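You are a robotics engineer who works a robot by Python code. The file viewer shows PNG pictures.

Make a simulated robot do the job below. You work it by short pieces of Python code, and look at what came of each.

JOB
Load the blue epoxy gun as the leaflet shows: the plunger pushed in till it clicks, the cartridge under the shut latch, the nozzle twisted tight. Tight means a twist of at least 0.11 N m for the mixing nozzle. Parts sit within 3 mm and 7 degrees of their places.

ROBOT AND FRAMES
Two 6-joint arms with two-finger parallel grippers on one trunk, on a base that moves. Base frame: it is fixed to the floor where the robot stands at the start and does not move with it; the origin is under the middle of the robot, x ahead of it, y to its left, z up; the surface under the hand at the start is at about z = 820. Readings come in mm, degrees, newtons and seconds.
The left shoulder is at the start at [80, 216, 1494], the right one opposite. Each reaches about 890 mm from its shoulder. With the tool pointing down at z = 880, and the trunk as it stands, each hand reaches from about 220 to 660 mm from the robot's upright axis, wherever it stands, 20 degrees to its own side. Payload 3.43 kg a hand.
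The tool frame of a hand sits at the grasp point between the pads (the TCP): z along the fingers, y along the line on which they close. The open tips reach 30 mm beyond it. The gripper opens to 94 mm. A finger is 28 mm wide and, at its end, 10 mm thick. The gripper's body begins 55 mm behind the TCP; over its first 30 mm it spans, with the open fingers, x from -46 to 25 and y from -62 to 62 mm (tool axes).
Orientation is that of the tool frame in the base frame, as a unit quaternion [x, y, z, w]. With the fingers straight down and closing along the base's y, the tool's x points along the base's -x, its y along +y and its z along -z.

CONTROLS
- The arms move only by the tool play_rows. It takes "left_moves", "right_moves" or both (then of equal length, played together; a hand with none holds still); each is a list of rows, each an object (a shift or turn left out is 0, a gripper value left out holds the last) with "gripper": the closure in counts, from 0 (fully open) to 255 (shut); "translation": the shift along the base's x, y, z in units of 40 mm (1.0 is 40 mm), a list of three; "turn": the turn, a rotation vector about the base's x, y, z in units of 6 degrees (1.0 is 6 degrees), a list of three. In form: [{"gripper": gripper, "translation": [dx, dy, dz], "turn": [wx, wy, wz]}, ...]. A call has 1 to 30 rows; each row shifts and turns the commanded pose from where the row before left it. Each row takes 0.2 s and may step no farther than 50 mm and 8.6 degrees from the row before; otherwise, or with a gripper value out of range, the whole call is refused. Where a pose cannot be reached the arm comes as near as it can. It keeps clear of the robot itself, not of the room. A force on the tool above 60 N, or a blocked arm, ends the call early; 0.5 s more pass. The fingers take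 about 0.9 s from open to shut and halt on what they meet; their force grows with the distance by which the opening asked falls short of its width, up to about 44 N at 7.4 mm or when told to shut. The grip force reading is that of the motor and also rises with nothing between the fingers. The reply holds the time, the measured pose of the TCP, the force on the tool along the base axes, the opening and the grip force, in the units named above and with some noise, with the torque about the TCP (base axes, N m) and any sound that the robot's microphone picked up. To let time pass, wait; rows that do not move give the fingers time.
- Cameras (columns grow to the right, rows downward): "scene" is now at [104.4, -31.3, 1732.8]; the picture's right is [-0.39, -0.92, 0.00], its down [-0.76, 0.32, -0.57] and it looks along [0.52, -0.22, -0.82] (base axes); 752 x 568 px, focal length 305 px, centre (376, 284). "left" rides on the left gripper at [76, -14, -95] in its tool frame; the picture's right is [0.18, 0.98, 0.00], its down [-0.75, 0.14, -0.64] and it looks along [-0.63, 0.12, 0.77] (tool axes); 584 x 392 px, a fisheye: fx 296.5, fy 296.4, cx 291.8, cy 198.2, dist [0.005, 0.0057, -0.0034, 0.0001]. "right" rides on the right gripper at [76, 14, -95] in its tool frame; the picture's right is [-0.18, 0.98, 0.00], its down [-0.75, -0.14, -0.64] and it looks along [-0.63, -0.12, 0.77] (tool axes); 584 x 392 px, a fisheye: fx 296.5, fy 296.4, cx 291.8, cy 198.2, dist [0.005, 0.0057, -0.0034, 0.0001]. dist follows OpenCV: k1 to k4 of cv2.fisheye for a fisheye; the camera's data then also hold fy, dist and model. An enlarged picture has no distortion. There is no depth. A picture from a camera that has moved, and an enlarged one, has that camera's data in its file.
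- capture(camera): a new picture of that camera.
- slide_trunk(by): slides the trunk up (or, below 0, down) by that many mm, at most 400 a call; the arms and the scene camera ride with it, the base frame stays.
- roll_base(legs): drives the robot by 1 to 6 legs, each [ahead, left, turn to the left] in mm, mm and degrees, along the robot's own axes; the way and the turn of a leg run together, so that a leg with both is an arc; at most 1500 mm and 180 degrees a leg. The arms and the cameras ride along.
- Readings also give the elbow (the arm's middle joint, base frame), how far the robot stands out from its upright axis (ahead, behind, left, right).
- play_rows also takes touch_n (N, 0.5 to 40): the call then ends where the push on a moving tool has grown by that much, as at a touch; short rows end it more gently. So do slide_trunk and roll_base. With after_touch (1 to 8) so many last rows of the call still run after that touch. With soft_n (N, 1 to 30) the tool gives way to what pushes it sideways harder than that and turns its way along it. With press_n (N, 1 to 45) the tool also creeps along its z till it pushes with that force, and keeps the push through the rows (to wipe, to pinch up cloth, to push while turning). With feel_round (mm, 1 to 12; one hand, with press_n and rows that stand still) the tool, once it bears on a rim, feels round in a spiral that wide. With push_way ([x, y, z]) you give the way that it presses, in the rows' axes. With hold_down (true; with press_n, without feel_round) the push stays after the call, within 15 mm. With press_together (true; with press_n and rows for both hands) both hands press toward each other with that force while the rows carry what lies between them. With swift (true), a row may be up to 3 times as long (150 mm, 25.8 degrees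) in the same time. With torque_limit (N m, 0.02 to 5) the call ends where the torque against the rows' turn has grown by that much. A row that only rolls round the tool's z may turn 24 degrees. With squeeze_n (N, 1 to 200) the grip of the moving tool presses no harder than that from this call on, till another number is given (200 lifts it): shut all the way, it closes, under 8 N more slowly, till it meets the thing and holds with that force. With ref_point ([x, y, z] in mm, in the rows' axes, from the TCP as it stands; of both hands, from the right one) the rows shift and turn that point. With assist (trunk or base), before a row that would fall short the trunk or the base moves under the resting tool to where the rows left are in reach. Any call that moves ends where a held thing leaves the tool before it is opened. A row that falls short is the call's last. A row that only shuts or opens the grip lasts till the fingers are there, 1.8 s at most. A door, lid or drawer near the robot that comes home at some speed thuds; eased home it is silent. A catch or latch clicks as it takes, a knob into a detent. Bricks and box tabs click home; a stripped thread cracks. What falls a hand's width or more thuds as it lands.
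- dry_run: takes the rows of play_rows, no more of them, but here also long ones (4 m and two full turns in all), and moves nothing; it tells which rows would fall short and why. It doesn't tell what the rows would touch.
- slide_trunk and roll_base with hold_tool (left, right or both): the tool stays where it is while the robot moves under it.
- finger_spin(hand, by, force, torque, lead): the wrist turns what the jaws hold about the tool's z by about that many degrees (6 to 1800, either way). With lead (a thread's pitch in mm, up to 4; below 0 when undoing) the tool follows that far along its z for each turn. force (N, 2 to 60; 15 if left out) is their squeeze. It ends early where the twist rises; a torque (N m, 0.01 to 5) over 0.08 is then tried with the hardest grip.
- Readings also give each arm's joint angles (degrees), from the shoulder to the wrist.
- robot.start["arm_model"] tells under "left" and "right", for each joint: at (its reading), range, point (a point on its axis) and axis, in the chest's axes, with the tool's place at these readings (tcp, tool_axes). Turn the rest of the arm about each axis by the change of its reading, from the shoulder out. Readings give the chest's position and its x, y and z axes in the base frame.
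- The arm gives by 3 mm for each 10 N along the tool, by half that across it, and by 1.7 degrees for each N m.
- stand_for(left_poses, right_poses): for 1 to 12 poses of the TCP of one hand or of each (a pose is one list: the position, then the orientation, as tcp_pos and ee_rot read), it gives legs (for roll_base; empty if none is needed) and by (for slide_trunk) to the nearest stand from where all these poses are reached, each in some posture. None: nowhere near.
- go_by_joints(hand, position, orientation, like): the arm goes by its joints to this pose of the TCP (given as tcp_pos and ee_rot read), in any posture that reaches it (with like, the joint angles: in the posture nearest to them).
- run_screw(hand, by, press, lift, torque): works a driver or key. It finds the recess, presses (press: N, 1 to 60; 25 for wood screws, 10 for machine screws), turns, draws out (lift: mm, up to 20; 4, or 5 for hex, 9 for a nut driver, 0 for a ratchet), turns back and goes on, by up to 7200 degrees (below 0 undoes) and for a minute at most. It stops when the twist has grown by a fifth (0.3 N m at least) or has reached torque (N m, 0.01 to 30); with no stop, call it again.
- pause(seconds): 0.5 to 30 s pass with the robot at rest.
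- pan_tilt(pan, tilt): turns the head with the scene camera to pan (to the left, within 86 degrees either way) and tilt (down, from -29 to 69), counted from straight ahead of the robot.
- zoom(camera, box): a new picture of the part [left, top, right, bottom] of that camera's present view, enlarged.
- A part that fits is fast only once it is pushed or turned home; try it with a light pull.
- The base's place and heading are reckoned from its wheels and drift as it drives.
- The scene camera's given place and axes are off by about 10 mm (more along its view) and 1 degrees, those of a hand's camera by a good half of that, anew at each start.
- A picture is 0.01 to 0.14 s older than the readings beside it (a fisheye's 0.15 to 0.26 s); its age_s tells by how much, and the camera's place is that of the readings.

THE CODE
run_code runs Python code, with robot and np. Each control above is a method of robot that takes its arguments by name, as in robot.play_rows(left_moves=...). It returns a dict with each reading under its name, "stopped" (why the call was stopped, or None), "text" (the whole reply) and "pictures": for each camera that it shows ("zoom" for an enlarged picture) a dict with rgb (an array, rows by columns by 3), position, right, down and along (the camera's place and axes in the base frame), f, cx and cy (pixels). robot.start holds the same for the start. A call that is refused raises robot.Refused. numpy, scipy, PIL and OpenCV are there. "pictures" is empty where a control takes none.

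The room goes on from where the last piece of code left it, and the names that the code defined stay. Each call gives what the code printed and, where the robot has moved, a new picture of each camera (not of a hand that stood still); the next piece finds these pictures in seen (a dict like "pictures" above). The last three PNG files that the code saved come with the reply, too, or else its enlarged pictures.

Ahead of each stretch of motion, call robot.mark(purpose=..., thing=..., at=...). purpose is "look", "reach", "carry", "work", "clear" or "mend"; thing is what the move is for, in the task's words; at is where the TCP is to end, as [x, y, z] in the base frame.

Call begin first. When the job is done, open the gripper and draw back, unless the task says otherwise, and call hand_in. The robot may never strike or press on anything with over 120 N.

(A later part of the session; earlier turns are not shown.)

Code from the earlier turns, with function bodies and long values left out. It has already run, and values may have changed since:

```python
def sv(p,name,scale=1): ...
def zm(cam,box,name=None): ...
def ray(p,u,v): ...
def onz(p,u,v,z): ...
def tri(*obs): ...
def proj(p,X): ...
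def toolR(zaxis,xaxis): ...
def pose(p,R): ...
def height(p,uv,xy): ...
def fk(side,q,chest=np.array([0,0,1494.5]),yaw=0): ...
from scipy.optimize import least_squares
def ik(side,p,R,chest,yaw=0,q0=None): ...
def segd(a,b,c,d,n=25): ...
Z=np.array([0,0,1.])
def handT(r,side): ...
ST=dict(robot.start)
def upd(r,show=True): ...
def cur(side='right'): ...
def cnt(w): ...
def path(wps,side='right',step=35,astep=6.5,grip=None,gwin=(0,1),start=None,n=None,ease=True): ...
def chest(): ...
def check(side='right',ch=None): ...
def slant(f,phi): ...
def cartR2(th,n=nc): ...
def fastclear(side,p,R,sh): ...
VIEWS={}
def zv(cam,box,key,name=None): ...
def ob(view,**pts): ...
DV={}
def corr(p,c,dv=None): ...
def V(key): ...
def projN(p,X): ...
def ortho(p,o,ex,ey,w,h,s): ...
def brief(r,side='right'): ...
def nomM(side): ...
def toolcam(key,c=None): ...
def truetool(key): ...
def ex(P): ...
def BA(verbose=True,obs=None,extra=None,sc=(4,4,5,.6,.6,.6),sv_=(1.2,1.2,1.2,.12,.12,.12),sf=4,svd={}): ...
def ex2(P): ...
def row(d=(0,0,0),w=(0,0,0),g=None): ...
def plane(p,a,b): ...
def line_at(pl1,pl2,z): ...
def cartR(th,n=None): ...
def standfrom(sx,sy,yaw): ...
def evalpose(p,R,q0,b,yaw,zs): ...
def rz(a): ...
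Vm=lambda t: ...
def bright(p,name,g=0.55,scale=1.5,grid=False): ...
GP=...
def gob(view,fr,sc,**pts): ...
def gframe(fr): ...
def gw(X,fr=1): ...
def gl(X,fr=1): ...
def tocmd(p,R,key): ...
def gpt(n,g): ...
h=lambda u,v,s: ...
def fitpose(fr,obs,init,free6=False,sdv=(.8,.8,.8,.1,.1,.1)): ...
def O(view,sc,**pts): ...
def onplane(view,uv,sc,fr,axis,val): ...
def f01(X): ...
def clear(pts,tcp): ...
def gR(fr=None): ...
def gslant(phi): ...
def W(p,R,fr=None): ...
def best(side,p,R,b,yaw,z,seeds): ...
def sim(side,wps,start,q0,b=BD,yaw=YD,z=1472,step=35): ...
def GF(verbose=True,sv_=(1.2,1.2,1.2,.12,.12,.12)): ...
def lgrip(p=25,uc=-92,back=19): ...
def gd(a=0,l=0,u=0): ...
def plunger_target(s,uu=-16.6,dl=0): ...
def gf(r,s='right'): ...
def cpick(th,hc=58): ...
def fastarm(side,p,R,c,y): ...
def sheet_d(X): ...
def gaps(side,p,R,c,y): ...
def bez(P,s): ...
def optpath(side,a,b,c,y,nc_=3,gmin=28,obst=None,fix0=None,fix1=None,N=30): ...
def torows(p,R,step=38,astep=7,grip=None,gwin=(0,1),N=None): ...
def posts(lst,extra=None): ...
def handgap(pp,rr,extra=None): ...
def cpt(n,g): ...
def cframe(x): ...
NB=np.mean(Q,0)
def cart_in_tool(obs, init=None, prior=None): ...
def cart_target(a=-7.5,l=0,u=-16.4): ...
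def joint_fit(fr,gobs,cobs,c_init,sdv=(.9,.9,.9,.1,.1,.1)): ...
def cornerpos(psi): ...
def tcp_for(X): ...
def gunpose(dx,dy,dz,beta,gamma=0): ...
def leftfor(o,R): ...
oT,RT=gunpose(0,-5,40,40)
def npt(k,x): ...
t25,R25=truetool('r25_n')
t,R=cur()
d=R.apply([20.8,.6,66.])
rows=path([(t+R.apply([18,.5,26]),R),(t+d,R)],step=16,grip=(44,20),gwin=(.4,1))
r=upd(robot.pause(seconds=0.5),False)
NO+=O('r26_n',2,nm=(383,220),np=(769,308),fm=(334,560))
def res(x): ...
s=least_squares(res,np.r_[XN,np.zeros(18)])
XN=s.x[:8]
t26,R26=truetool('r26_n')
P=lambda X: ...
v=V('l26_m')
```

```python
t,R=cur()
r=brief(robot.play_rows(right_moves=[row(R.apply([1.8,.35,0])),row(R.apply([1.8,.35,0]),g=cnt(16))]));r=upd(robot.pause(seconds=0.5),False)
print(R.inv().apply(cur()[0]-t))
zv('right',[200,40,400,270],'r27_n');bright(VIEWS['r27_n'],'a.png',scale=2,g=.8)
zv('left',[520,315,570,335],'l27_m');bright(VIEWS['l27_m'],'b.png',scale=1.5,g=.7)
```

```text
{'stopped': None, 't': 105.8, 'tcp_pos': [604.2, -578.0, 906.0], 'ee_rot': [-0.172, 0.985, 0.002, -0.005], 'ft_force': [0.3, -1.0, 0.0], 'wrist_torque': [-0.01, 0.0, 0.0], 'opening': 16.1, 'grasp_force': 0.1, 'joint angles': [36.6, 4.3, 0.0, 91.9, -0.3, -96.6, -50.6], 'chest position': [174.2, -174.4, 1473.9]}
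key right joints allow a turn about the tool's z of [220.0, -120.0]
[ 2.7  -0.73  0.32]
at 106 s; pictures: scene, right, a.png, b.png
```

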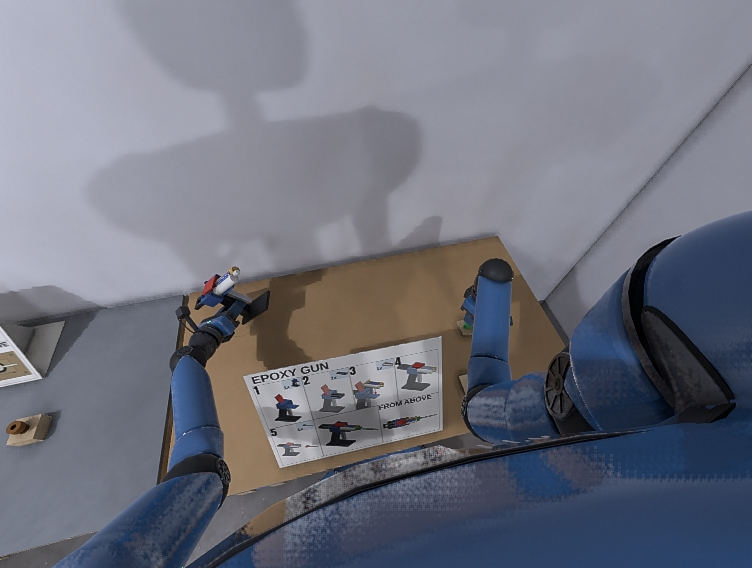

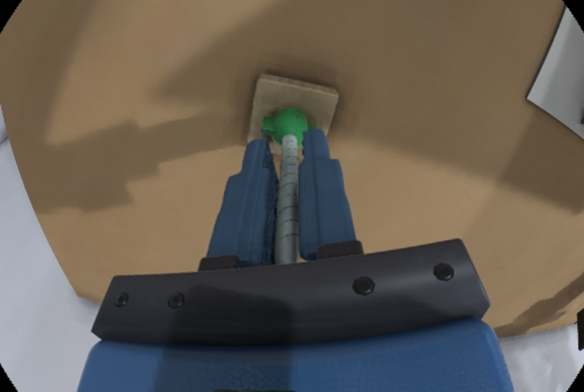

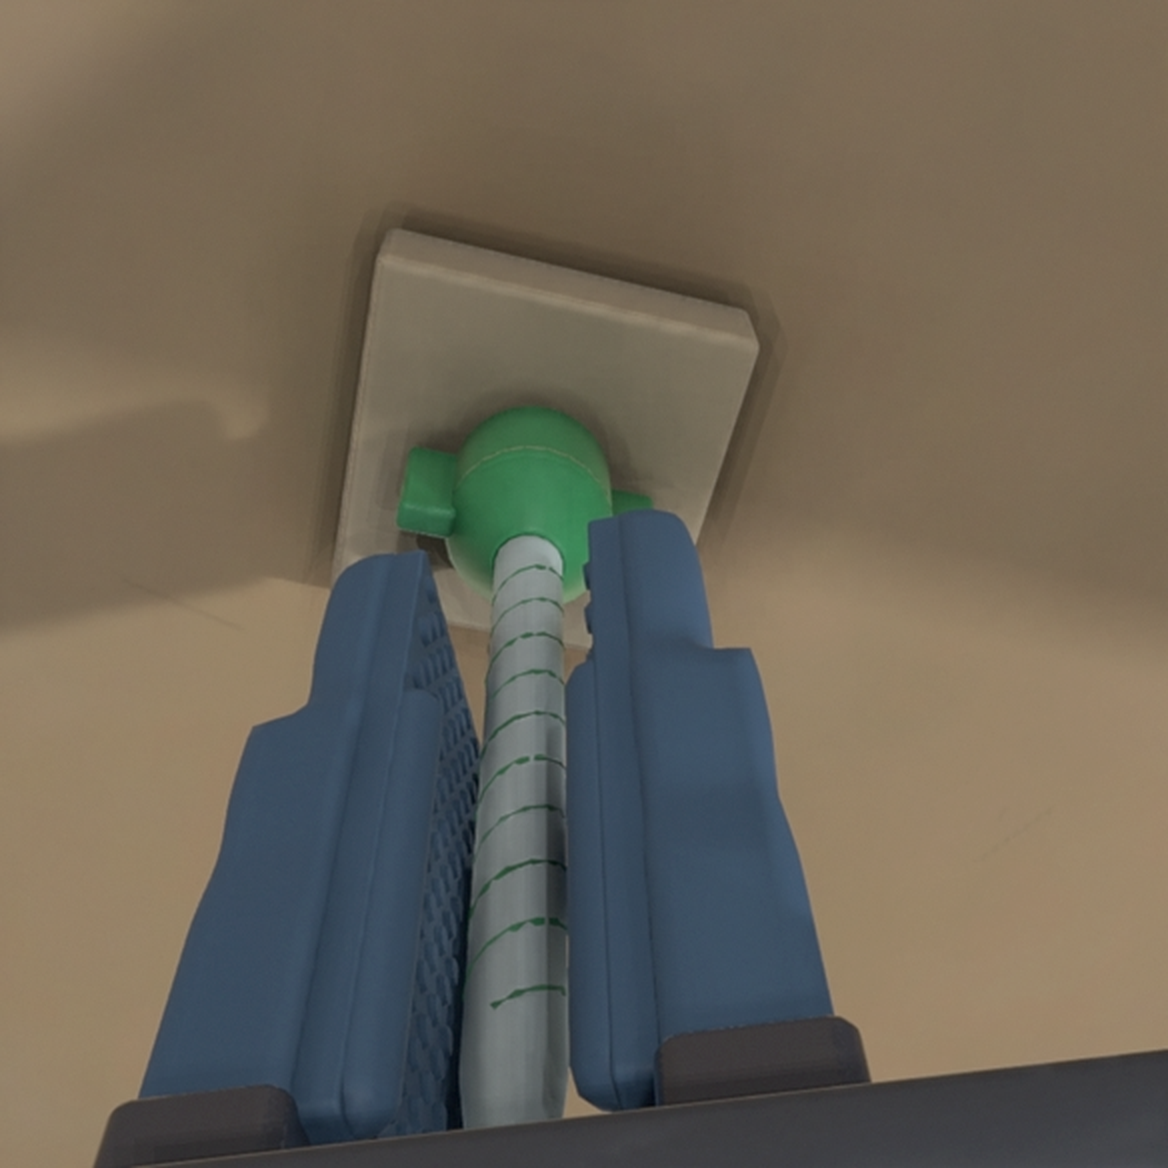

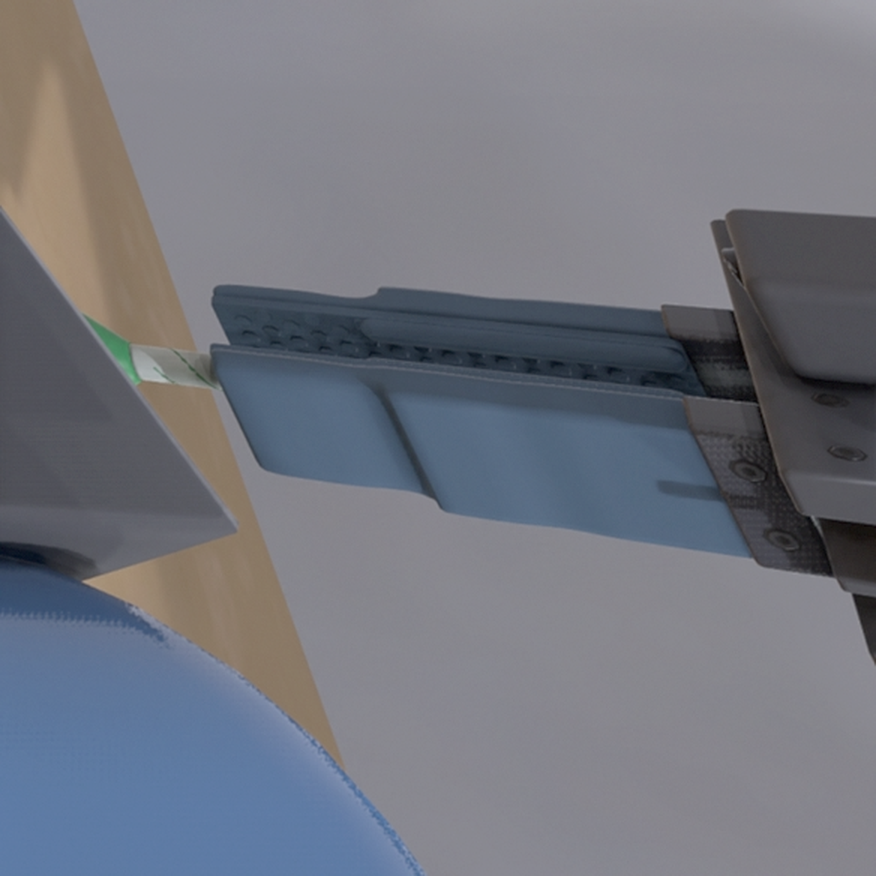

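```python
from scipy.spatial.transform import Rotation as Rot
p0,R0=cur('right'); print(p0,R0.as_matrix().round(3))
print(ST['right_joint angles'],ST['left_joint angles'],chest(),ST['robot x, y, heading'])
aG=RT.apply([1,0,0]); lG=RT.apply([0,1,0]); uG=RT.apply([0,0,1])
def gT(a,l=0,u=-17.1): return oT+RT.apply([a,l,u])
ph=gT(195)
c=chest(); print(c)
yaw=ST['robot x, y, heading'][2]
for roll in range(-180,180,30):
    Rr=RT*gslant(90)*Rot.from_euler('z',roll,degrees=True)
    try:
        r=ik('right',ph,Rr,c if not isinstance(c,tuple) else c[0],yaw,q0=np.array(ST['right_joint angles']))
        print(roll, Rr.apply([1,0,0]).round(2), [np.round(x,0) if hasattr(x,'__len__') else round(x,2) for x in r][:3], np.degrees((Rr*R0.inv()).magnitude()).round(0))
    except Exception as e:
        print(roll,'ERR',e)
```

```text
[ 604.3 -578.1  906.1] [[-0.94 -0.34 -0.01]
 [-0.34  0.94  0.  ]
 [ 0.01  0.01 -1.  ]]
[36.5, 4.3, 0.0, 91.9, -0.3, -96.6, -50.6] [10.0, 16.0, 0.0, 57.8, 72.5, -36.9, 120.6] (array([ 174.2, -174.4, 1473.9]), 5.9) [170.7, -169.9, 5.9]
(array([ 174.2, -174.4, 1473.9]), 5.9)
-180 [-0.14 -0.63 -0.77] [array([-13.,  31.,   0.,  81.,  41., -82., -52.]), np.float64(0.0), array([[ 276., -381., 1576.],
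       [ 276., -381., 1474.],
       [ 328., -362., 1381.],
       [ 481., -309., 1182.],
       [ 583., -274., 1186.],
       [ 772., -208., 1268.],
       [ 784., -156., 1223.]])] 75.0
-150 [-0.61 -0.43 -0.66] [array([-13.,  31.,   0.,  81.,  41., -82., -22.]), np.float64(0.0), array([[ 276., -381., 1576.],
       [ 276., -381., 1474.],
       [ 328., -362., 1381.],
       [ 481., -309., 1182.],
       [ 583., -274., 1186.],
       [ 772., -208., 1268.],
       [ 784., -156., 1223.]])] 57.0
-120 [-0.92 -0.12 -0.38] [array([-13.,  31.,   0.,  81.,  41., -82.,   8.]), np.float64(0.0), array([[ 276., -381., 1576.],
       [ 276., -381., 1474.],
       [ 328., -362., 1381.],
       [ 481., -309., 1182.],
       [ 583., -274., 1186.],
       [ 772., -208., 1268.],
       [ 784., -156., 1223.]])] 50.0
-90 [-0.97  0.22  0.  ] [array([-13.,  31.,   0.,  81.,  41., -82.,  38.]), np.float64(0.0), array([[ 276., -381., 1576.],
       [ 276., -381., 1474.],
       [ 328., -362., 1381.],
       [ 481., -309., 1182.],
       [ 583., -274., 1186.],
       [ 772., -208., 1268.],
       [ 784., -156., 1223.]])] 59.0
-60 [-0.77  0.51  0.38] [array([-13.,  31.,   0.,  81.,  41., -82.,  68.]), np.float64(0.0), array([[ 276., -381., 1576.],
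       [ 276., -381., 1474.],
       [ 328., -362., 1381.],
       [ 481., -309., 1182.],
       [ 583., -274., 1186.],
       [ 772., -208., 1268.],
       [ 784., -156., 1223.]])] 78.0
-30 [-0.36  0.65  0.66] [array([-13.,  31.,   0.,  81.,  41., -82.,  98.]), np.float64(0.0), array([[ 276., -381., 1576.],
       [ 276., -381., 1474.],
       [ 328., -362., 1381.],
       [ 481., -309., 1182.],
       [ 583., -274., 1186.],
       [ 772., -208., 1268.],
       [ 784., -156., 1223.]])] 102.0
0 [0.14 0.63 0.77] [array([-13.,  31.,   0.,  81.,  41., -82., 128.]), np.float64(0.0), array([[ 276., -381., 1576.],
       [ 276., -381., 1474.],
       [ 328., -362., 1381.],
       [ 481., -309., 1182.],
       [ 583., -274., 1186.],
       [ 772., -208., 1268.],
       [ 784., -156., 1223.]])] 128.0
30 [0.61 0.43 0.66] [array([-13.,  31.,   0.,  81.,  41., -82., 158.]), np.float64(0.0), array([[ 276., -381., 1576.],
       [ 276., -381., 1474.],
       [ 328., -362., 1381.],
       [ 481., -309., 1182.],
       [ 583., -274., 1186.],
       [ 772., -208., 1268.],
       [ 784., -156., 1223.]])] 155.0
60 [0.92 0.12 0.38] [array([ -13.,   31.,    0.,   82.,   41.,  -82., -172.]), np.float64(0.61), array([[ 276., -381., 1576.],
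       [ 276., -381., 1474.],
       [ 328., -362., 1381.],
       [ 481., -309., 1182.],
       [ 583., -273., 1186.],
       [ 771., -208., 1269.],
       [ 783., -155., 1223.]])] 178.0
90 [ 0.97 -0.22  0.  ] [array([ -13.,   31.,    0.,   81.,   41.,  -82., -142.]), np.float64(0.0), array([[ 276., -381., 1576.],
       [ 276., -381., 1474.],
       [ 328., -362., 1381.],
       [ 481., -309., 1182.],
       [ 583., -274., 1186.],
       [ 772., -208., 1268.],
       [ 784., -156., 1223.]])] 151.0
120 [ 0.77 -0.51 -0.38] [array([ -13.,   31.,    0.,   81.,   41.,  -82., -112.]), np.float64(0.0), array([[ 276., -381., 1576.],
       [ 276., -381., 1474.],
       [ 328., -362., 1381.],
       [ 481., -309., 1182.],
       [ 583., -274., 1186.],
       [ 772., -208., 1268.],
       [ 784., -156., 1223.]])] 124.0
150 [ 0.36 -0.65 -0.66] [array([-13.,  31.,   0.,  81.,  41., -82., -82.]), np.float64(0.0), array([[ 276., -381., 1576.],
       [ 276., -381., 1474.],
       [ 328., -362., 1381.],
       [ 481., -309., 1182.],
       [ 583., -274., 1186.],
       [ 772., -208., 1268.],
       [ 784., -156., 1223.]])] 98.0
at 106 s; pictures: none, as the robot has not moved
```

```python
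import dis
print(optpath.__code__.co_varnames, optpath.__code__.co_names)
Rh=RT*gslant(90)*Rot.from_euler('z',-150,degrees=True)
print(Rh.as_matrix().round(3), Rh.apply([0,0,1])@aG)
c,y=chest()
pl=p0+np.array([0,0,45.])
try:
    out=optpath('right',(pl,R0),(ph,Rh),c,y,fix0=pl+[0,0,70],fix1=gT(250))
    print(type(out),len(out))
    P,Rr=out[0],out[1]
    print(np.round(P[::3],0))
    print(np.round(gaps('right',P,Rr,c,y),0))
except Exception as e:
    import traceback; traceback.print_exc()
```

```text
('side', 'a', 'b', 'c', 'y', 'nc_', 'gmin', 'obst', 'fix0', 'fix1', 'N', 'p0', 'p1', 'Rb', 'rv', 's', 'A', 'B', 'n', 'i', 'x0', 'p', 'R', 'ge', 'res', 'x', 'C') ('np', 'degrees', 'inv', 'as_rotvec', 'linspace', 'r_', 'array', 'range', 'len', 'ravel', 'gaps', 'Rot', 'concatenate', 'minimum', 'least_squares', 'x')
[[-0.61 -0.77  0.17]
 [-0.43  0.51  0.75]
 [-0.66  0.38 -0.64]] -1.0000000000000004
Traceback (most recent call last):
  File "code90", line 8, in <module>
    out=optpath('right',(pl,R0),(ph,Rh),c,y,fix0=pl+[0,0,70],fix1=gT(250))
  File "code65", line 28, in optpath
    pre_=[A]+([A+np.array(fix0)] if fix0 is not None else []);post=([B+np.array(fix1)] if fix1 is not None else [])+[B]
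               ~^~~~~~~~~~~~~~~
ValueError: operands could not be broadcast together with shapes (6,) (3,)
at 106 s; pictures: none, as the robot has not moved
```

```python
out=optpath('right',(pl,R0),(ph,Rh),c,y,fix0=[0,0,70,0,0,0],fix1=list(aG*60)+[0,0,0])
print(type(out),len(out))
P,Rr=out[0],out[1]
print(np.round(P[::2],0))
print(np.round(gaps('right',P,Rr,c,y),0))
print([np.round(np.degrees((Rr[i]*R0.inv()).magnitude())) for i in range(0,len(P),2)])
print(np.round(handgap(P,Rr),0))
tips=P+Rr.apply([0,0,76]); print(np.round(tips[::2],0))
```

```text
805.  -62. 1141.]
 [ 806.  -59. 1140.]
 [ 806.  -56. 1138.]]
[[ 57.  57.  57.  58.  58.  58.  58.  58.  58.  58.  58.  58.  58.  58.  57.  57.  57.  57.  57.  57.  57.  57.  57.  57.  56.  56.  56.  55.  55.  54.  54.
   53.  53.  53.  52.  52.  52.  51.  51.  51.  50.  50.  50.  49.  49.  49.  48.  48.  48.  47.  47.  47.  46.  46.  46.  46.  45.  45.  45.  45.  45.  44.
   44.  44.  44.  43.  43.  43.  43.  42.  42.  42.  42.  42.  41.  41.  41.  41.  41.  41.  41.  41.  40.  40.  39.  38.  38.  37.  36.  36.  35.  35.  34.
   34.  33.  33.  32.  32.  32.  31.  31.  30.  30.  30.  30.  29.  29.  29.  29.  28.  28.  28.  28.  28.  28.  28.  28.  28.  28.  28.  28.  28.  28.  28.
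   28.  28.  28.  28.  28.  28.  28.  28.  28.  28.  28.  28.  28.  28.  28.  28.  28.  28.  28.  28.  28.  28.  28.  29.  29.  29.  29.  29.  29.  29.  29.
   30.  30.  30.  30.  30.  30.  29.  29.  29.  29.  28.  28.  28.  28.  28.  28.  28.  28.  28.  28.  28.  29.  29.  29.  29.  29.  30.  30.  30.  31.  31.
   31.  32.  32.  33.  33.  33.  34.  34.  34.  35.  35.  35.  35.  36.]
 [500. 498. 497. 495. 494. 492. 491. 489. 488. 486. 485. 483. 481. 479. 478. 476. 474. 472. 471. 469. 467. 465. 464. 462. 460. 458. 457. 455. 453. 451. 450.
  448. 446. 444. 443. 441. 440. 438. 436. 435. 433. 432. 430. 429. 427. 426. 424. 423. 422. 420. 419. 418. 417. 415. 414. 413. 412. 411. 410. 409. 408. 407.
  406. 405. 404. 404. 403. 402. 401. 401. 400. 399. 399. 398. 398. 397. 397. 397. 396. 396. 396. 395. 395. 395. 395. 395. 395. 395. 395. 395. 395. 395. 396.
  396. 396. 396. 397. 397. 398. 398. 399. 399. 400. 400. 401. 402. 402. 403. 404. 405. 406. 407. 408. 409. 410. 411. 412. 413. 414. 415. 416. 418. 419. 420.
  422. 423. 425. 426. 428. 429. 431. 432. 434. 435. 437. 439. 441. 442. 444. 446. 448. 450. 451. 453. 455. 457. 459. 461. 463. 465. 467. 469. 471. 474. 476.
  478. 480. 482. 484. 487. 489. 491. 493. 495. 498. 500. 502. 504. 506. 509. 511. 513. 515. 518. 520. 522. 524. 526. 528. 530. 532. 535. 537. 539. 540. 542.
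  544. 546. 548. 550. 551. 553. 555. 556. 558. 559. 561. 562. 563. 564.]
 [104. 105. 105. 105. 106. 106. 106. 106. 106. 107. 107. 107. 107. 107. 107. 107. 107. 107. 107. 107. 107. 107. 107. 107. 107. 107. 107. 107. 107. 107. 107.
  107. 107. 107. 106. 106. 106. 106. 106. 106. 106. 106. 106. 106. 106. 106. 106. 106. 106. 106. 106. 106. 106. 106. 106. 106. 106. 106. 106. 106. 106. 106.
  106. 106. 106. 106. 106. 106. 106. 106. 106. 106. 106. 106. 106. 106. 106. 106. 106. 106. 106. 107. 107. 107. 107. 107. 107. 107. 107. 107. 107. 107. 107.
  107. 107. 107. 107. 107. 107. 107. 107. 107. 107. 107. 107. 107. 107. 107. 107. 107. 107. 106. 106. 106. 106. 106. 106. 106. 106. 106. 105. 105. 105. 105.
  105. 105. 104. 104. 104. 104. 104. 103. 103. 103. 103. 102. 102. 102. 102. 101. 101. 101. 101. 100. 100. 100.  99.  99.  99.  98.  98.  98.  97.  97.  97.
   96.  96.  96.  95.  95.  95.  94.  94.  94.  93.  93.  93.  92.  92.  92.  91.  91.  91.  90.  90.  90.  89.  89.  89.  88.  88.  88.  87.  87.  87.  86.
   86.  86.  85.  85.  85.  85.  84.  84.  84.  83.  83.  83.  83.  82.]]
[np.float64(0.0), np.float64(0.0), np.float64(0.0), np.float64(0.0), np.float64(1.0), np.float64(1.0), np.float64(2.0), np.float64(2.0), np.float64(3.0), np.float64(3.0), np.float64(4.0), np.float64(5.0), np.float64(6.0), np.float64(6.0), np.float64(7.0), np.float64(8.0), np.float64(8.0), np.float64(9.0), np.float64(10.0), np.float64(11.0), np.float64(11.0), np.float64(12.0), np.float64(13.0), np.float64(14.0), np.float64(14.0), np.float64(15.0), np.float64(16.0), np.float64(16.0), np.float64(17.0), np.float64(18.0), np.float64(18.0), np.float64(19.0), np.float64(19.0), np.float64(20.0), np.float64(20.0), np.float64(21.0), np.float64(22.0), np.float64(22.0), np.float64(23.0), np.float64(23.0), np.float64(24.0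), np.float64(24.0), np.float64(25.0), np.float64(25.0), np.float64(26.0), np.float64(26.0), np.float64(27.0), np.float64(27.0), np.float64(28.0), np.float64(28.0), np.float64(29.0), np.float64(29.0), np.float64(30.0), np.float64(30.0), np.float64(31.0), np.float64(32.0), np.float64(32.0), np.float64(33.0), np.float64(33.0), np.float64(34.0), np.float64(34.0), np.float64(35.0), np.float64(36.0), np.float64(36.0), np.float64(37.0), np.float64(37.0), np.float64(38.0), np.float64(39.0), np.float64(39.0), np.float64(40.0), np.float64(41.0), np.float64(41.0), np.float64(42.0), np.float64(43.0), np.float64(43.0), np.float64(44.0), np.float64(45.0), np.float64(46.0), np.float64(46.0), np.float64(47.0), np.float64(48.0), np.float64(48.0), np.float64(49.0), np.float64(50.0), np.float64(50.0), np.float64(51.0), np.float64(52.0), np.float64(52.0), np.float64(53.0), np.float64(53.0), np.float64(54.0), np.float64(54.0), np.float64(55.0), np.float64(55.0), np.float64(56.0), np.float64(56.0), np.float64(56.0), np.float64(56.0), np.float64(57.0), np.float64(57.0)]
[147. 146. 146. 145. 144. 143. 143. 142. 141. 140. 139. 137. 136. 135. 134. 132. 131. 130. 128. 127. 125. 124. 122. 120. 119. 117. 115. 114. 112. 111. 109.
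 107. 106. 104. 103. 101. 100.  98.  97.  95.  94.  93.  92.  90.  89.  88.  87.  87.  86.  85.  85.  84.  84.  84.  84.  84.  84.  84.  84.  85.  86.  86.
  87.  87.  88.  88.  87.  85.  84.  83.  82.  81.  80.  79.  78.  78.  77.  77.  77.  77.  77.  77.  77.  78.  78.  79.  80.  81.  82.  83.  84.  85.  87.
  88.  89.  91.  92.  94.  95.  96.  98.  99. 101. 102. 104. 105. 106. 108. 109. 111. 112. 113. 115. 116. 117. 119. 120. 122. 123. 124. 126. 127. 128. 130.
 131. 132. 134. 135. 136. 138. 139. 140. 142. 143. 144. 146. 147. 148. 149. 151. 152. 153. 155. 156. 157. 158. 160. 161. 162. 163. 165. 166. 167. 168. 170.
 171. 172. 173. 174. 176. 177. 178. 179. 180. 181. 183. 184. 185. 186. 187. 188. 189. 190. 191. 192. 193. 194. 195. 196. 197. 198. 199. 199. 200. 201. 201.
 202. 203. 203. 204. 204. 205. 205. 205. 206. 206. 206. 206. 206. 206.]
[[ 603. -578.  875.]
 [ 604. -578.  879.]
 [ 604. -577.  883.]
 [ 605. -576.  887.]
 [ 606. -574.  890.]
 [ 607. -572.  893.]
 [ 609. -570.  896.]
 [ 611. -567.  899.]
 [ 613. -564.  902.]
 [ 615. -561.  905.]
 [ 617. -557.  908.]
 [ 619. -553.  911.]
 [ 622. -549.  914.]
 [ 624. -544.  916.]
 [ 627. -540.  919.]
 [ 629. -535.  922.]
 [ 632. -530.  925.]
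 [ 635. -525.  928.]
 [ 638. -519.  930.]
 [ 641. -514.  933.]
 [ 643. -508.  936.]
 [ 646. -502.  939.]
 [ 649. -496.  942.]
 [ 652. -490.  945.]
 [ 655. -484.  949.]
 [ 657. -478.  952.]
 [ 660. -471.  955.]
 [ 663. -465.  958.]
 [ 666. -458.  961.]
 [ 669. -452.  965.]
 [ 671. -445.  968.]
 [ 674. -439.  971.]
 [ 677. -432.  975.]
 [ 679. -425.  978.]
 [ 682. -419.  981.]
 [ 684. -412.  985.]
 [ 687. -405.  988.]
 [ 689. -398.  991.]
 [ 692. -391.  995.]
 [ 694. -384.  998.]
 [ 697. -377. 1001.]
 [ 699. -370. 1005.]
 [ 702. -363. 1008.]
 [ 704. -356. 1011.]
 [ 707. -349. 1014.]
 [ 709. -342. 1018.]
 [ 711. -335. 1021.]
 [ 714. -328. 1024.]
 [ 716. -321. 1027.]
 [ 718. -314. 1030.]
 [ 721. -307. 1033.]
 [ 723. -300. 1035.]
 [ 725. -293. 1038.]
 [ 728. -286. 1041.]
 [ 730. -279. 1044.]
 [ 732. -272. 1046.]
 [ 735. -265. 1049.]
 [ 737. -257. 1051.]
 [ 740. -250. 1054.]
 [ 742. -243. 1056.]
 [ 744. -236. 1058.]
 [ 747. -229. 1061.]
 [ 749. -222. 1063.]
 [ 751. -215. 1065.]
 [ 754. -207. 1067.]
 [ 756. -200. 1069.]
 [ 759. -193. 1071.]
 [ 761. -186. 1073.]
 [ 763. -179. 1074.]
 [ 766. -172. 1076.]
 [ 768. -165. 1078.]
 [ 771. -158. 1079.]
 [ 773. -151. 1081.]
 [ 775. -144. 1082.]
 [ 778. -137. 1084.]
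 [ 780. -130. 1085.]
 [ 782. -123. 1087.]
 [ 784. -116. 1088.]
 [ 787. -109. 1089.]
 [ 789. -103. 1090.]
 [ 791.  -96. 1091.]
 [ 793.  -90. 1092.]
 [ 795.  -83. 1093.]
 [ 797.  -77. 1094.]
 [ 799.  -71. 1095.]
 [ 801.  -65. 1095.]
 [ 803.  -59. 1096.]
 [ 805.  -53. 1096.]
 [ 806.  -47. 1097.]
 [ 808.  -42. 1097.]
 [ 809.  -37. 1097.]
 [ 811.  -31. 1097.]
 [ 812.  -27. 1097.]
 [ 814.  -22. 1096.]
 [ 815.  -17. 1096.]
 [ 816.  -13. 1095.]
 [ 817.   -9. 1094.]
 [ 818.   -6. 1092.]
 [ 819.   -2. 1091.]
 [ 819.    1. 1089.]]
at 106 s; pictures: none, as the robot has not moved
```

```python
robot.mark(purpose="reach",thing="mixing nozzle",at=[604,-578,906])
r=robot.play_rows(right_moves=[row(g=255)],squeeze_n=32); upd(r,False); brief(r,'right')
print(r['right_opening'],r['right_grasp_force'],r['right_ft_force'])
if 3<r['right_opening']<12:
    robot.mark(purpose="carry",thing="mixing nozzle",at=[604,-578,951])
    r=robot.play_rows(right_moves=[row((0,0,d),g=255) for d in (4,8,11,12,10)]); upd(r,False); brief(r,'right'); print(r['text'][-600:])
    r=robot.pause(seconds=0.5); upd(r,False)
    print(r['right_mean force'],r['right_wrist_torque'])
```

```text
{'stopped': None, 't': 107.5, 'tcp_pos': [604.1, -578.3, 905.8], 'ee_rot': [-0.172, 0.985, 0.001, -0.001], 'ft_force': [-0.2, 0.3, 0.5], 'wrist_torque': [0.0, 0.0, 0.0], 'opening': 7.6, 'grasp_force': 34.1, 'joint angles': [36.8, 4.2, 0.0, 92.0, 0.0, -96.4, -50.8], 'chest position': [174.3, -174.5, 1473.9]}
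key left_mean force [-0.14, 0.09, -4.83]
key right_mean force [-0.32, 0.0, -0.11]
key right joints allow a turn about the tool's z of [220.0, -120.0]
7.6 34.1 [-0.2, 0.3, 0.5]
{'stopped': None, 't': 109.0, 'tcp_pos': [604.8, -579.3, 949.3], 'ee_rot': [-0.173, 0.985, 0.002, 0.0], 'ft_force': [0.8, 0.9, 1.1], 'wrist_torque': [0.01, 0.03, -0.01], 'opening': 7.6, 'grasp_force': 33.6, 'joint angles': [36.8, 4.9, 0.0, 99.1, 0.0, -104.2, -50.9], 'chest position': [174.3, -174.4, 1473.9]}
key right joints allow a turn about the tool's z of [220.0, -120.0]
ot: [-0.173, 0.985, 0.002, 0.0]
right_ft_force: [0.8, 0.9, 1.1]
right_wrist_torque: [0.01, 0.03, -0.01]
right_opening: 7.6
right_grasp_force: 33.6
right_joint angles: [36.8, 4.9, 0.0, 99.1, 0.0, -104.2, -50.9]
right_elbow: [331.4, -415.9, 1114.8]
right joints allow a turn about the tool's z of: [220.0, -120.0]
trunk travel left (down, up): [-803.0, 37.0]
robot x, y, heading: [170.7, -169.9, 5.9]
stands out: [708.0, 406.0, 361.0, 500.0]
chest position: [174.3, -174.4, 1473.9]
chest axes: [[0.9949, 0.1011, -0.0008], [-0.1011, 0.9949, -0.0001], [0.0008, 0.0002, 1.0]]
head pan, tilt: [-22.8, 55.4]
[0.1, -0.13, 0.01] [0.0, 0.01, -0.01]
at 109 s; pictures: scene, right
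```

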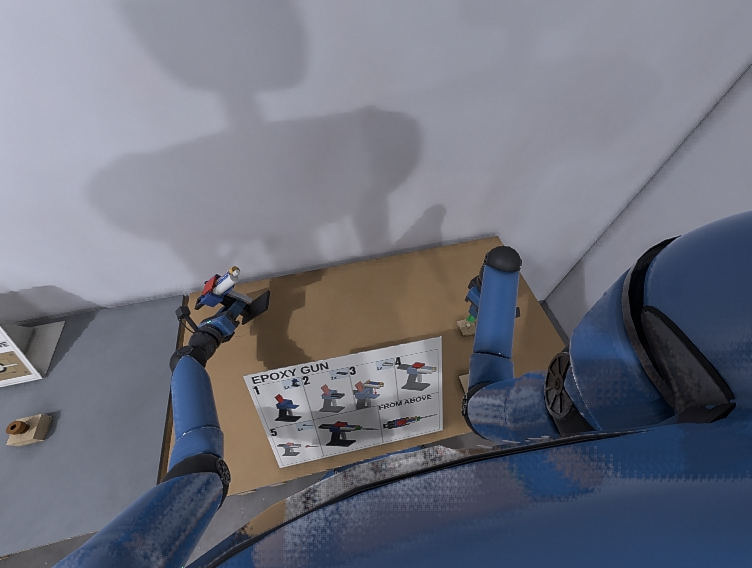

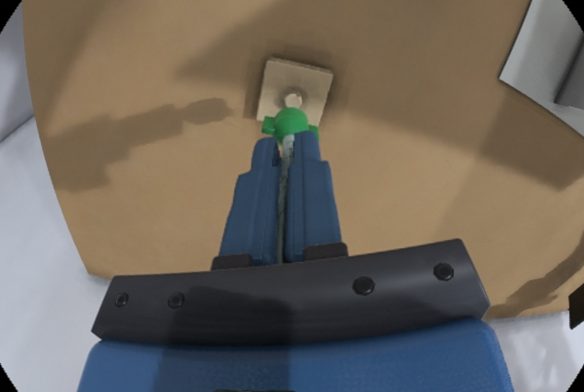

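```python
a=zv('right',[232,50,352,170],'r28_n')
b=zv('scene',[240,330,460,480],'s28_leaf')
```

```text
at 109 s; pictures: 226_zoom.png, 227_zoom.png
```

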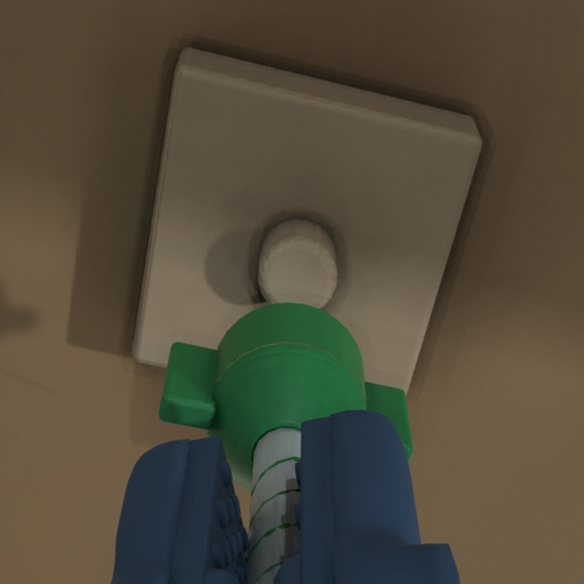

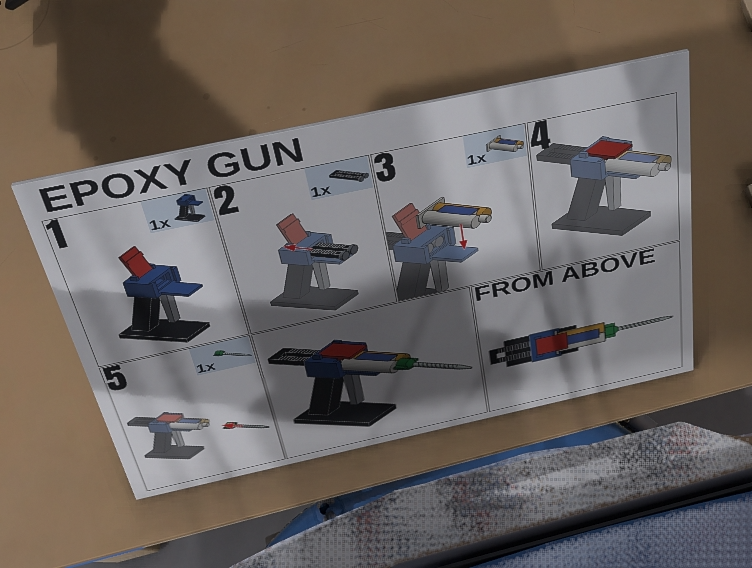

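```python
b=zv('scene',[268,432,328,472],'s28_l5')
b=zv('scene',[328,412,388,452],'s28_l6')
b=zv('scene',[385,402,445,442],'s28_l7')
```

```text
at 109 s; pictures: 228_zoom.png, 229_zoom.png, 230_zoom.png
```

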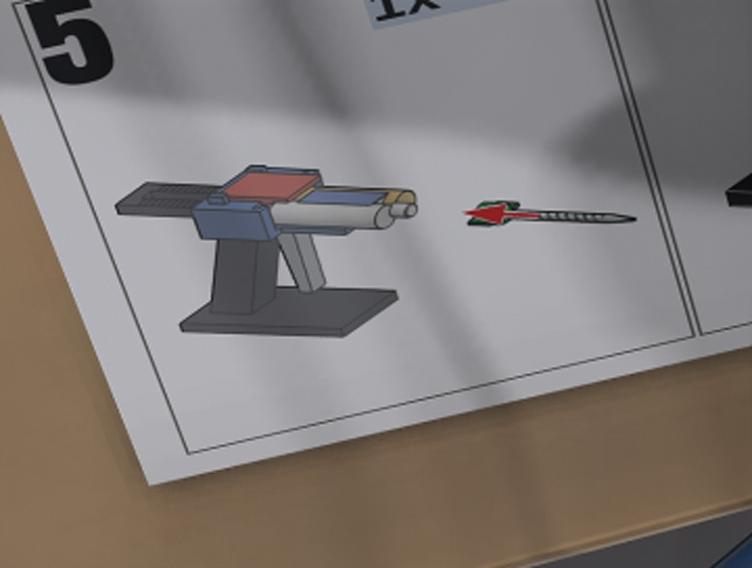

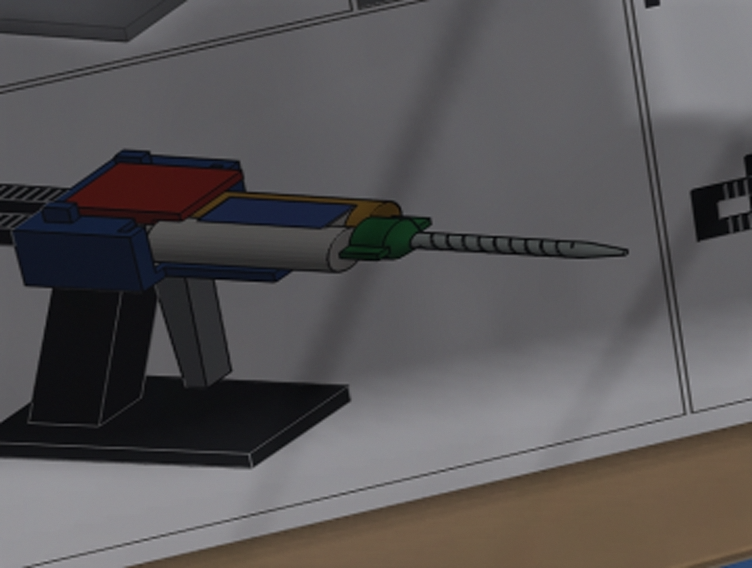

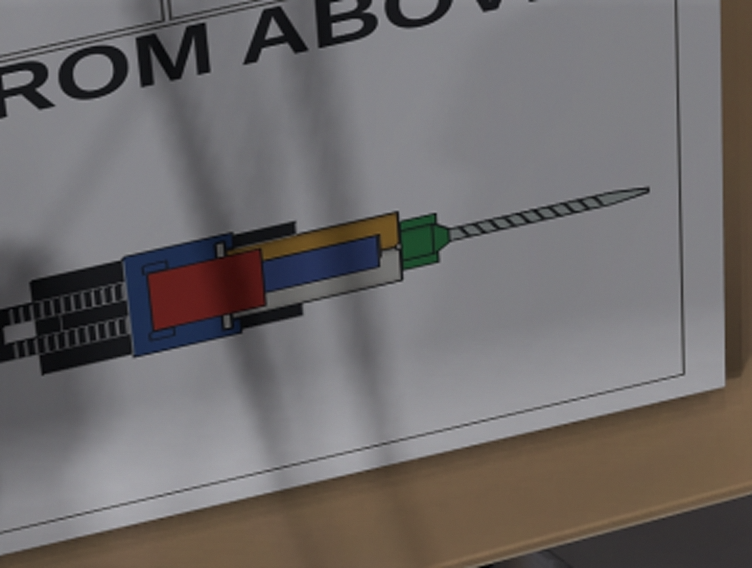

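```python
Rh=RT*gslant(90)*Rot.from_euler('z',-180,degrees=True)
ph=gT(192)
pl,R0=cur('right')
out=optpath('right',(pl,R0),(ph,Rh),c,y,fix0=[0,0,50,0,0,0],fix1=list(aG*60)+[0,0,0])
P,Rr=out[0],out[1]
print(np.round(gaps('right',P,Rr,c,y),0).min(axis=1), np.round(handgap(P,Rr),0).min())
rows=torows(P,Rr,step=36,astep=6.5)
print(len(rows)); 
for q in rows: print(np.round(np.array(q['translation'])*40,1),np.round(np.array(q['turn'])*6,1),q.get('gripper'))
d=robot.dry_run(right_moves=rows); print(d['text'][:600])
```

```text
[ 28. 396.  82.] 81.0
20
[ 1.2  3.6 11.1] [ 0.1 -0.5  0.3] None
[ 6.  17.7 17. ] [ 0.4 -2.5  1.6] None
[ 9.4 27.6 17.3] [ 0.8 -3.5  2.6] None
[ 9.7 28.5 15.7] [ 1.  -3.3  2.8] None
[ 9.7 28.7 15.2] [ 1.1 -2.9  2.9] None
[ 9.8 28.8 15. ] [ 1.3 -2.6  3. ] None
[ 9.9 28.9 14.8] [ 1.4 -2.3  3. ] None
[10.  29.  14.5] [ 1.5 -2.   3.1] None
[10.3 29.2 13.9] [ 1.6 -1.8  3.2] None
[10.7 29.4 13.1] [ 1.7 -1.6  3.3] None
[11.1 29.7 12. ] [ 1.9 -1.4  3.4] None
[11.6 30.  10.7] [ 2.  -1.3  3.5] None
[12.2 30.2  9.3] [ 2.3 -1.2  3.7] None
[12.8 30.4  7.8] [ 2.5 -1.2  3.8] None
[13.4 30.5  6.1] [ 2.7 -1.1  3.9] None
[13.9 30.6  4.3] [ 2.9 -1.   4. ] None
[14.3 30.7  2. ] [ 3.  -0.9  4. ] None
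[14.1 30.7 -1.7] [ 3.  -0.8  3.8] None
[ 9.4 22.7 -6.4] [ 1.7 -0.4  2.1] None
[ 2.9  9.7 -6.2] [ 0.3 -0.1  0.4] None
every row is in reach
at 109 s; pictures: scene
```

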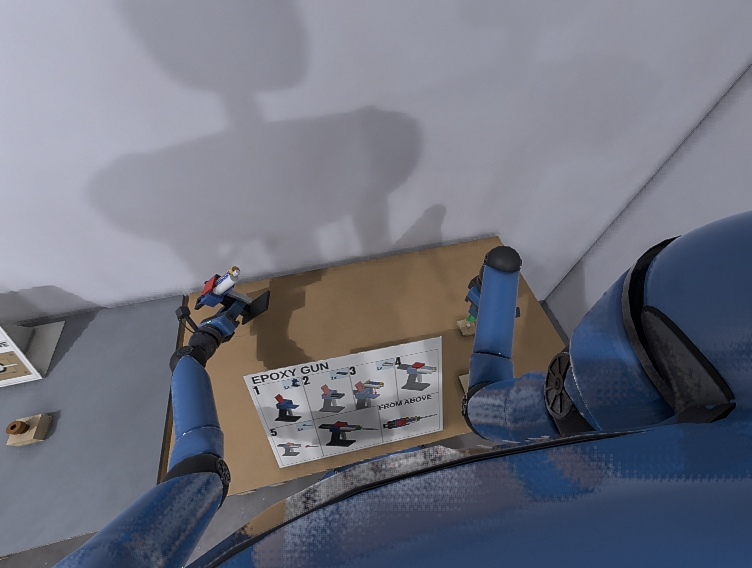

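```python
b=zv('scene',[195,255,275,335],'s29_g')
pv=V('s29_g')
print(b['rgb'].shape if isinstance(b,dict) else type(b))
for n,X in [('outlet',gT(92.4)),('barrel end',gT(79.6)),('t0n',oT+RT.apply(gpt('t0n',GP))),('t4n',oT+RT.apply(gpt('t4n',GP))),('b4n',oT+RT.apply(gpt('b4n',GP))),('b0n',oT+RT.apply(gpt('b0n',GP))),('t0f',oT+RT.apply(gpt('t0f',GP)))]:
    print(n,np.round(X,1),np.round(np.array(proj(pv,X))*2,0), np.round(np.array(proj(V('s25_g'),X))*2,0))
bright(VIEWS['s29_g'],'s29.png',0.7,2)
```

```text
(568, 752, 3)
outlet [ 824.4   21.9 1070.5] [783. 244.] [720. 422.]
barrel end [ 826.5   31.4 1062.2] [746. 274.] [690. 446.]
t0n [ 809.   109.3 1024.2] [393. 570.] [408. 683.]
t4n [818.2 149.  990. ] [258. 678.] [300. 770.]
b4n [813.2 127.5 963.8] [438. 739.] [444. 819.]
b0n [804.1  87.9 998. ] [575. 636.] [554. 736.]
t0f [ 876.3   93.8 1024.2] [478. 265.] [476. 439.]
at 109 s; pictures: s29.png
```

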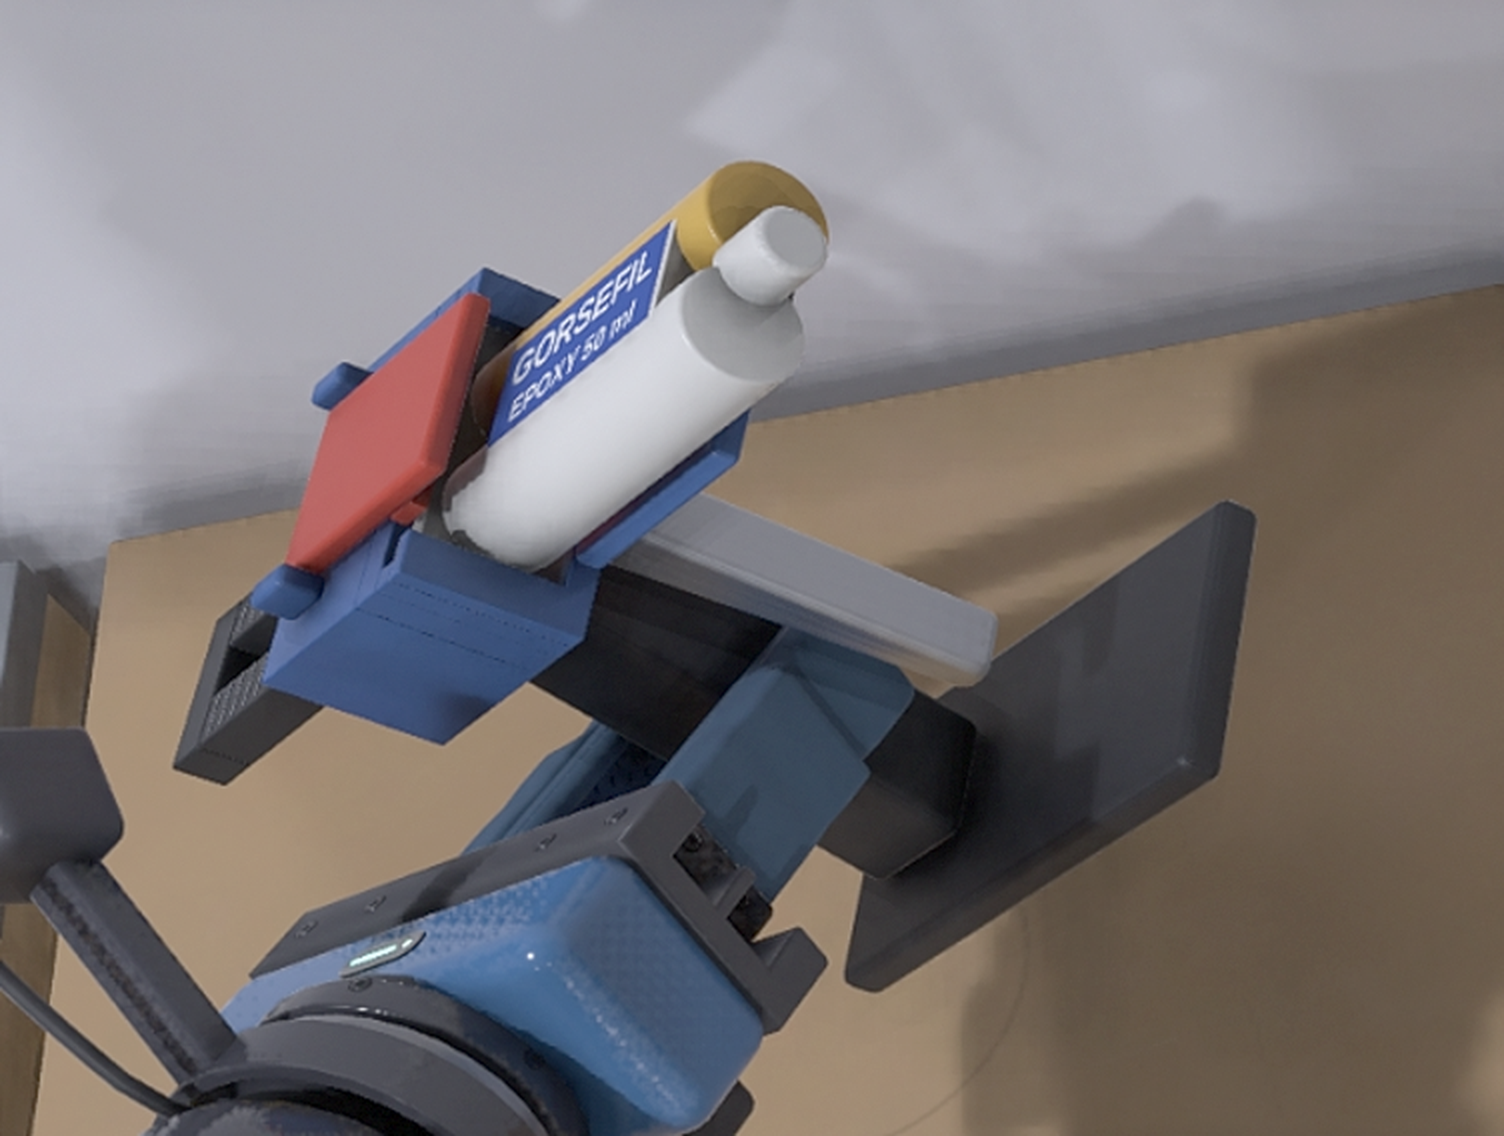

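```python
robot.mark(purpose="carry",thing="mixing nozzle",at=[float(v) for v in np.round(ph)])
r=robot.play_rows(right_moves=rows); upd(r,False); brief(r,'right')
r=robot.pause(seconds=0.5); upd(r,False)
p,R=cur('right'); print(p-ph, np.degrees((R*Rh.inv()).as_rotvec()))
print(r['right_mean force'],r['left_mean force'],r['left_tcp_pos'],r['chest position'])
b=zv('scene',[195,235,295,315],'s30_g')
a=zv('right',[222,30,362,170],'r30_g')
```

```text
{'stopped': None, 't': 113.9, 'tcp_pos': [805.3, -52.1, 1137.0], 'ee_rot': [-0.564, 0.711, 0.264, 0.327], 'ft_force': [0.5, -0.1, 0.0], 'wrist_torque': [0.0, 0.0, 0.02], 'opening': 7.6, 'grasp_force': 33.4, 'joint angles': [-13.7, 31.2, 0.0, 81.4, 40.6, -82.7, -51.5], 'chest position': [174.2, -174.4, 1473.9]}
key right joints allow a turn about the tool's z of [220.0, -120.0]
[-1.78  0.11  2.31] [-0.29  0.37 -0.08]
[-0.38, -0.3, -0.4] [0.14, 0.16, -5.05] [819.0, 92.5, 926.8] [174.4, -174.2, 1473.9]
at 114 s; pictures: scene, right, 236_zoom.png, 237_zoom.png
```

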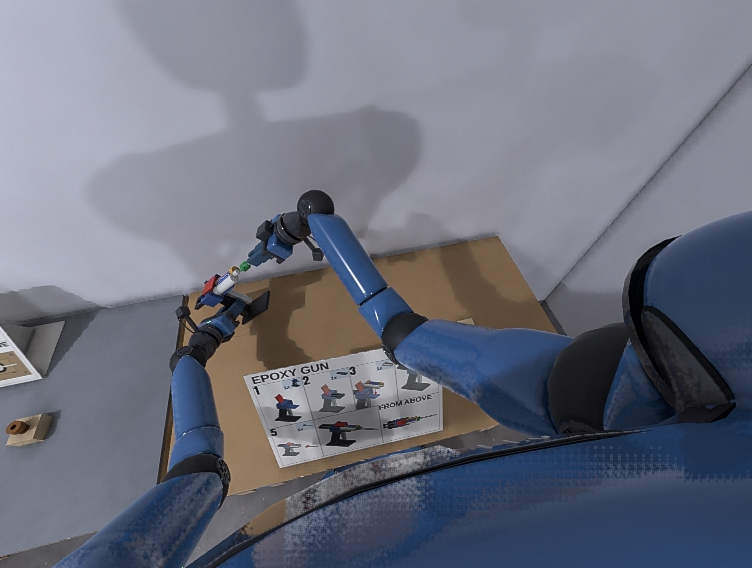

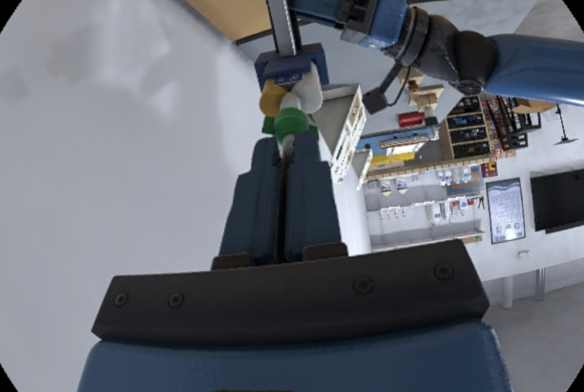

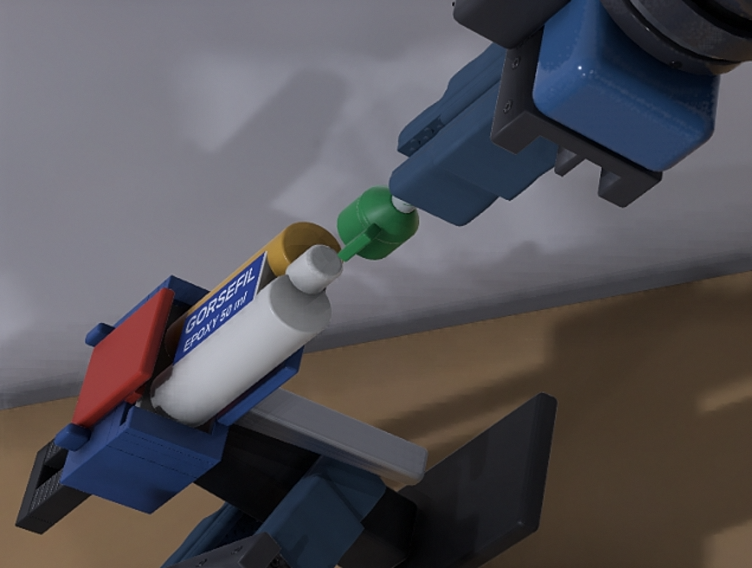

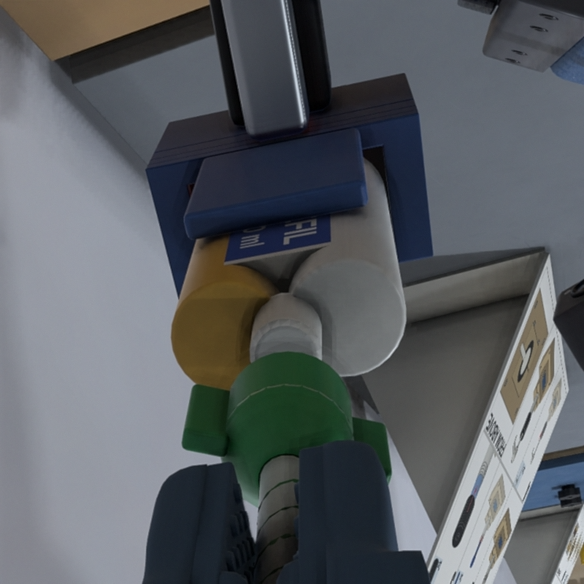

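```python
b=zv('scene',[218,250,268,288],'s30_h')
a=zv('right',[252,70,332,150],'r30_h')
bright(VIEWS['s30_h'],'s30h.png',0.7,2); bright(VIEWS['r30_h'],'r30h.png',0.55,2); bright(VIEWS['r30_g'],'r30g.png',0.55,2)
```

```text
at 114 s; pictures: s30h.png, r30h.png, r30g.png
```

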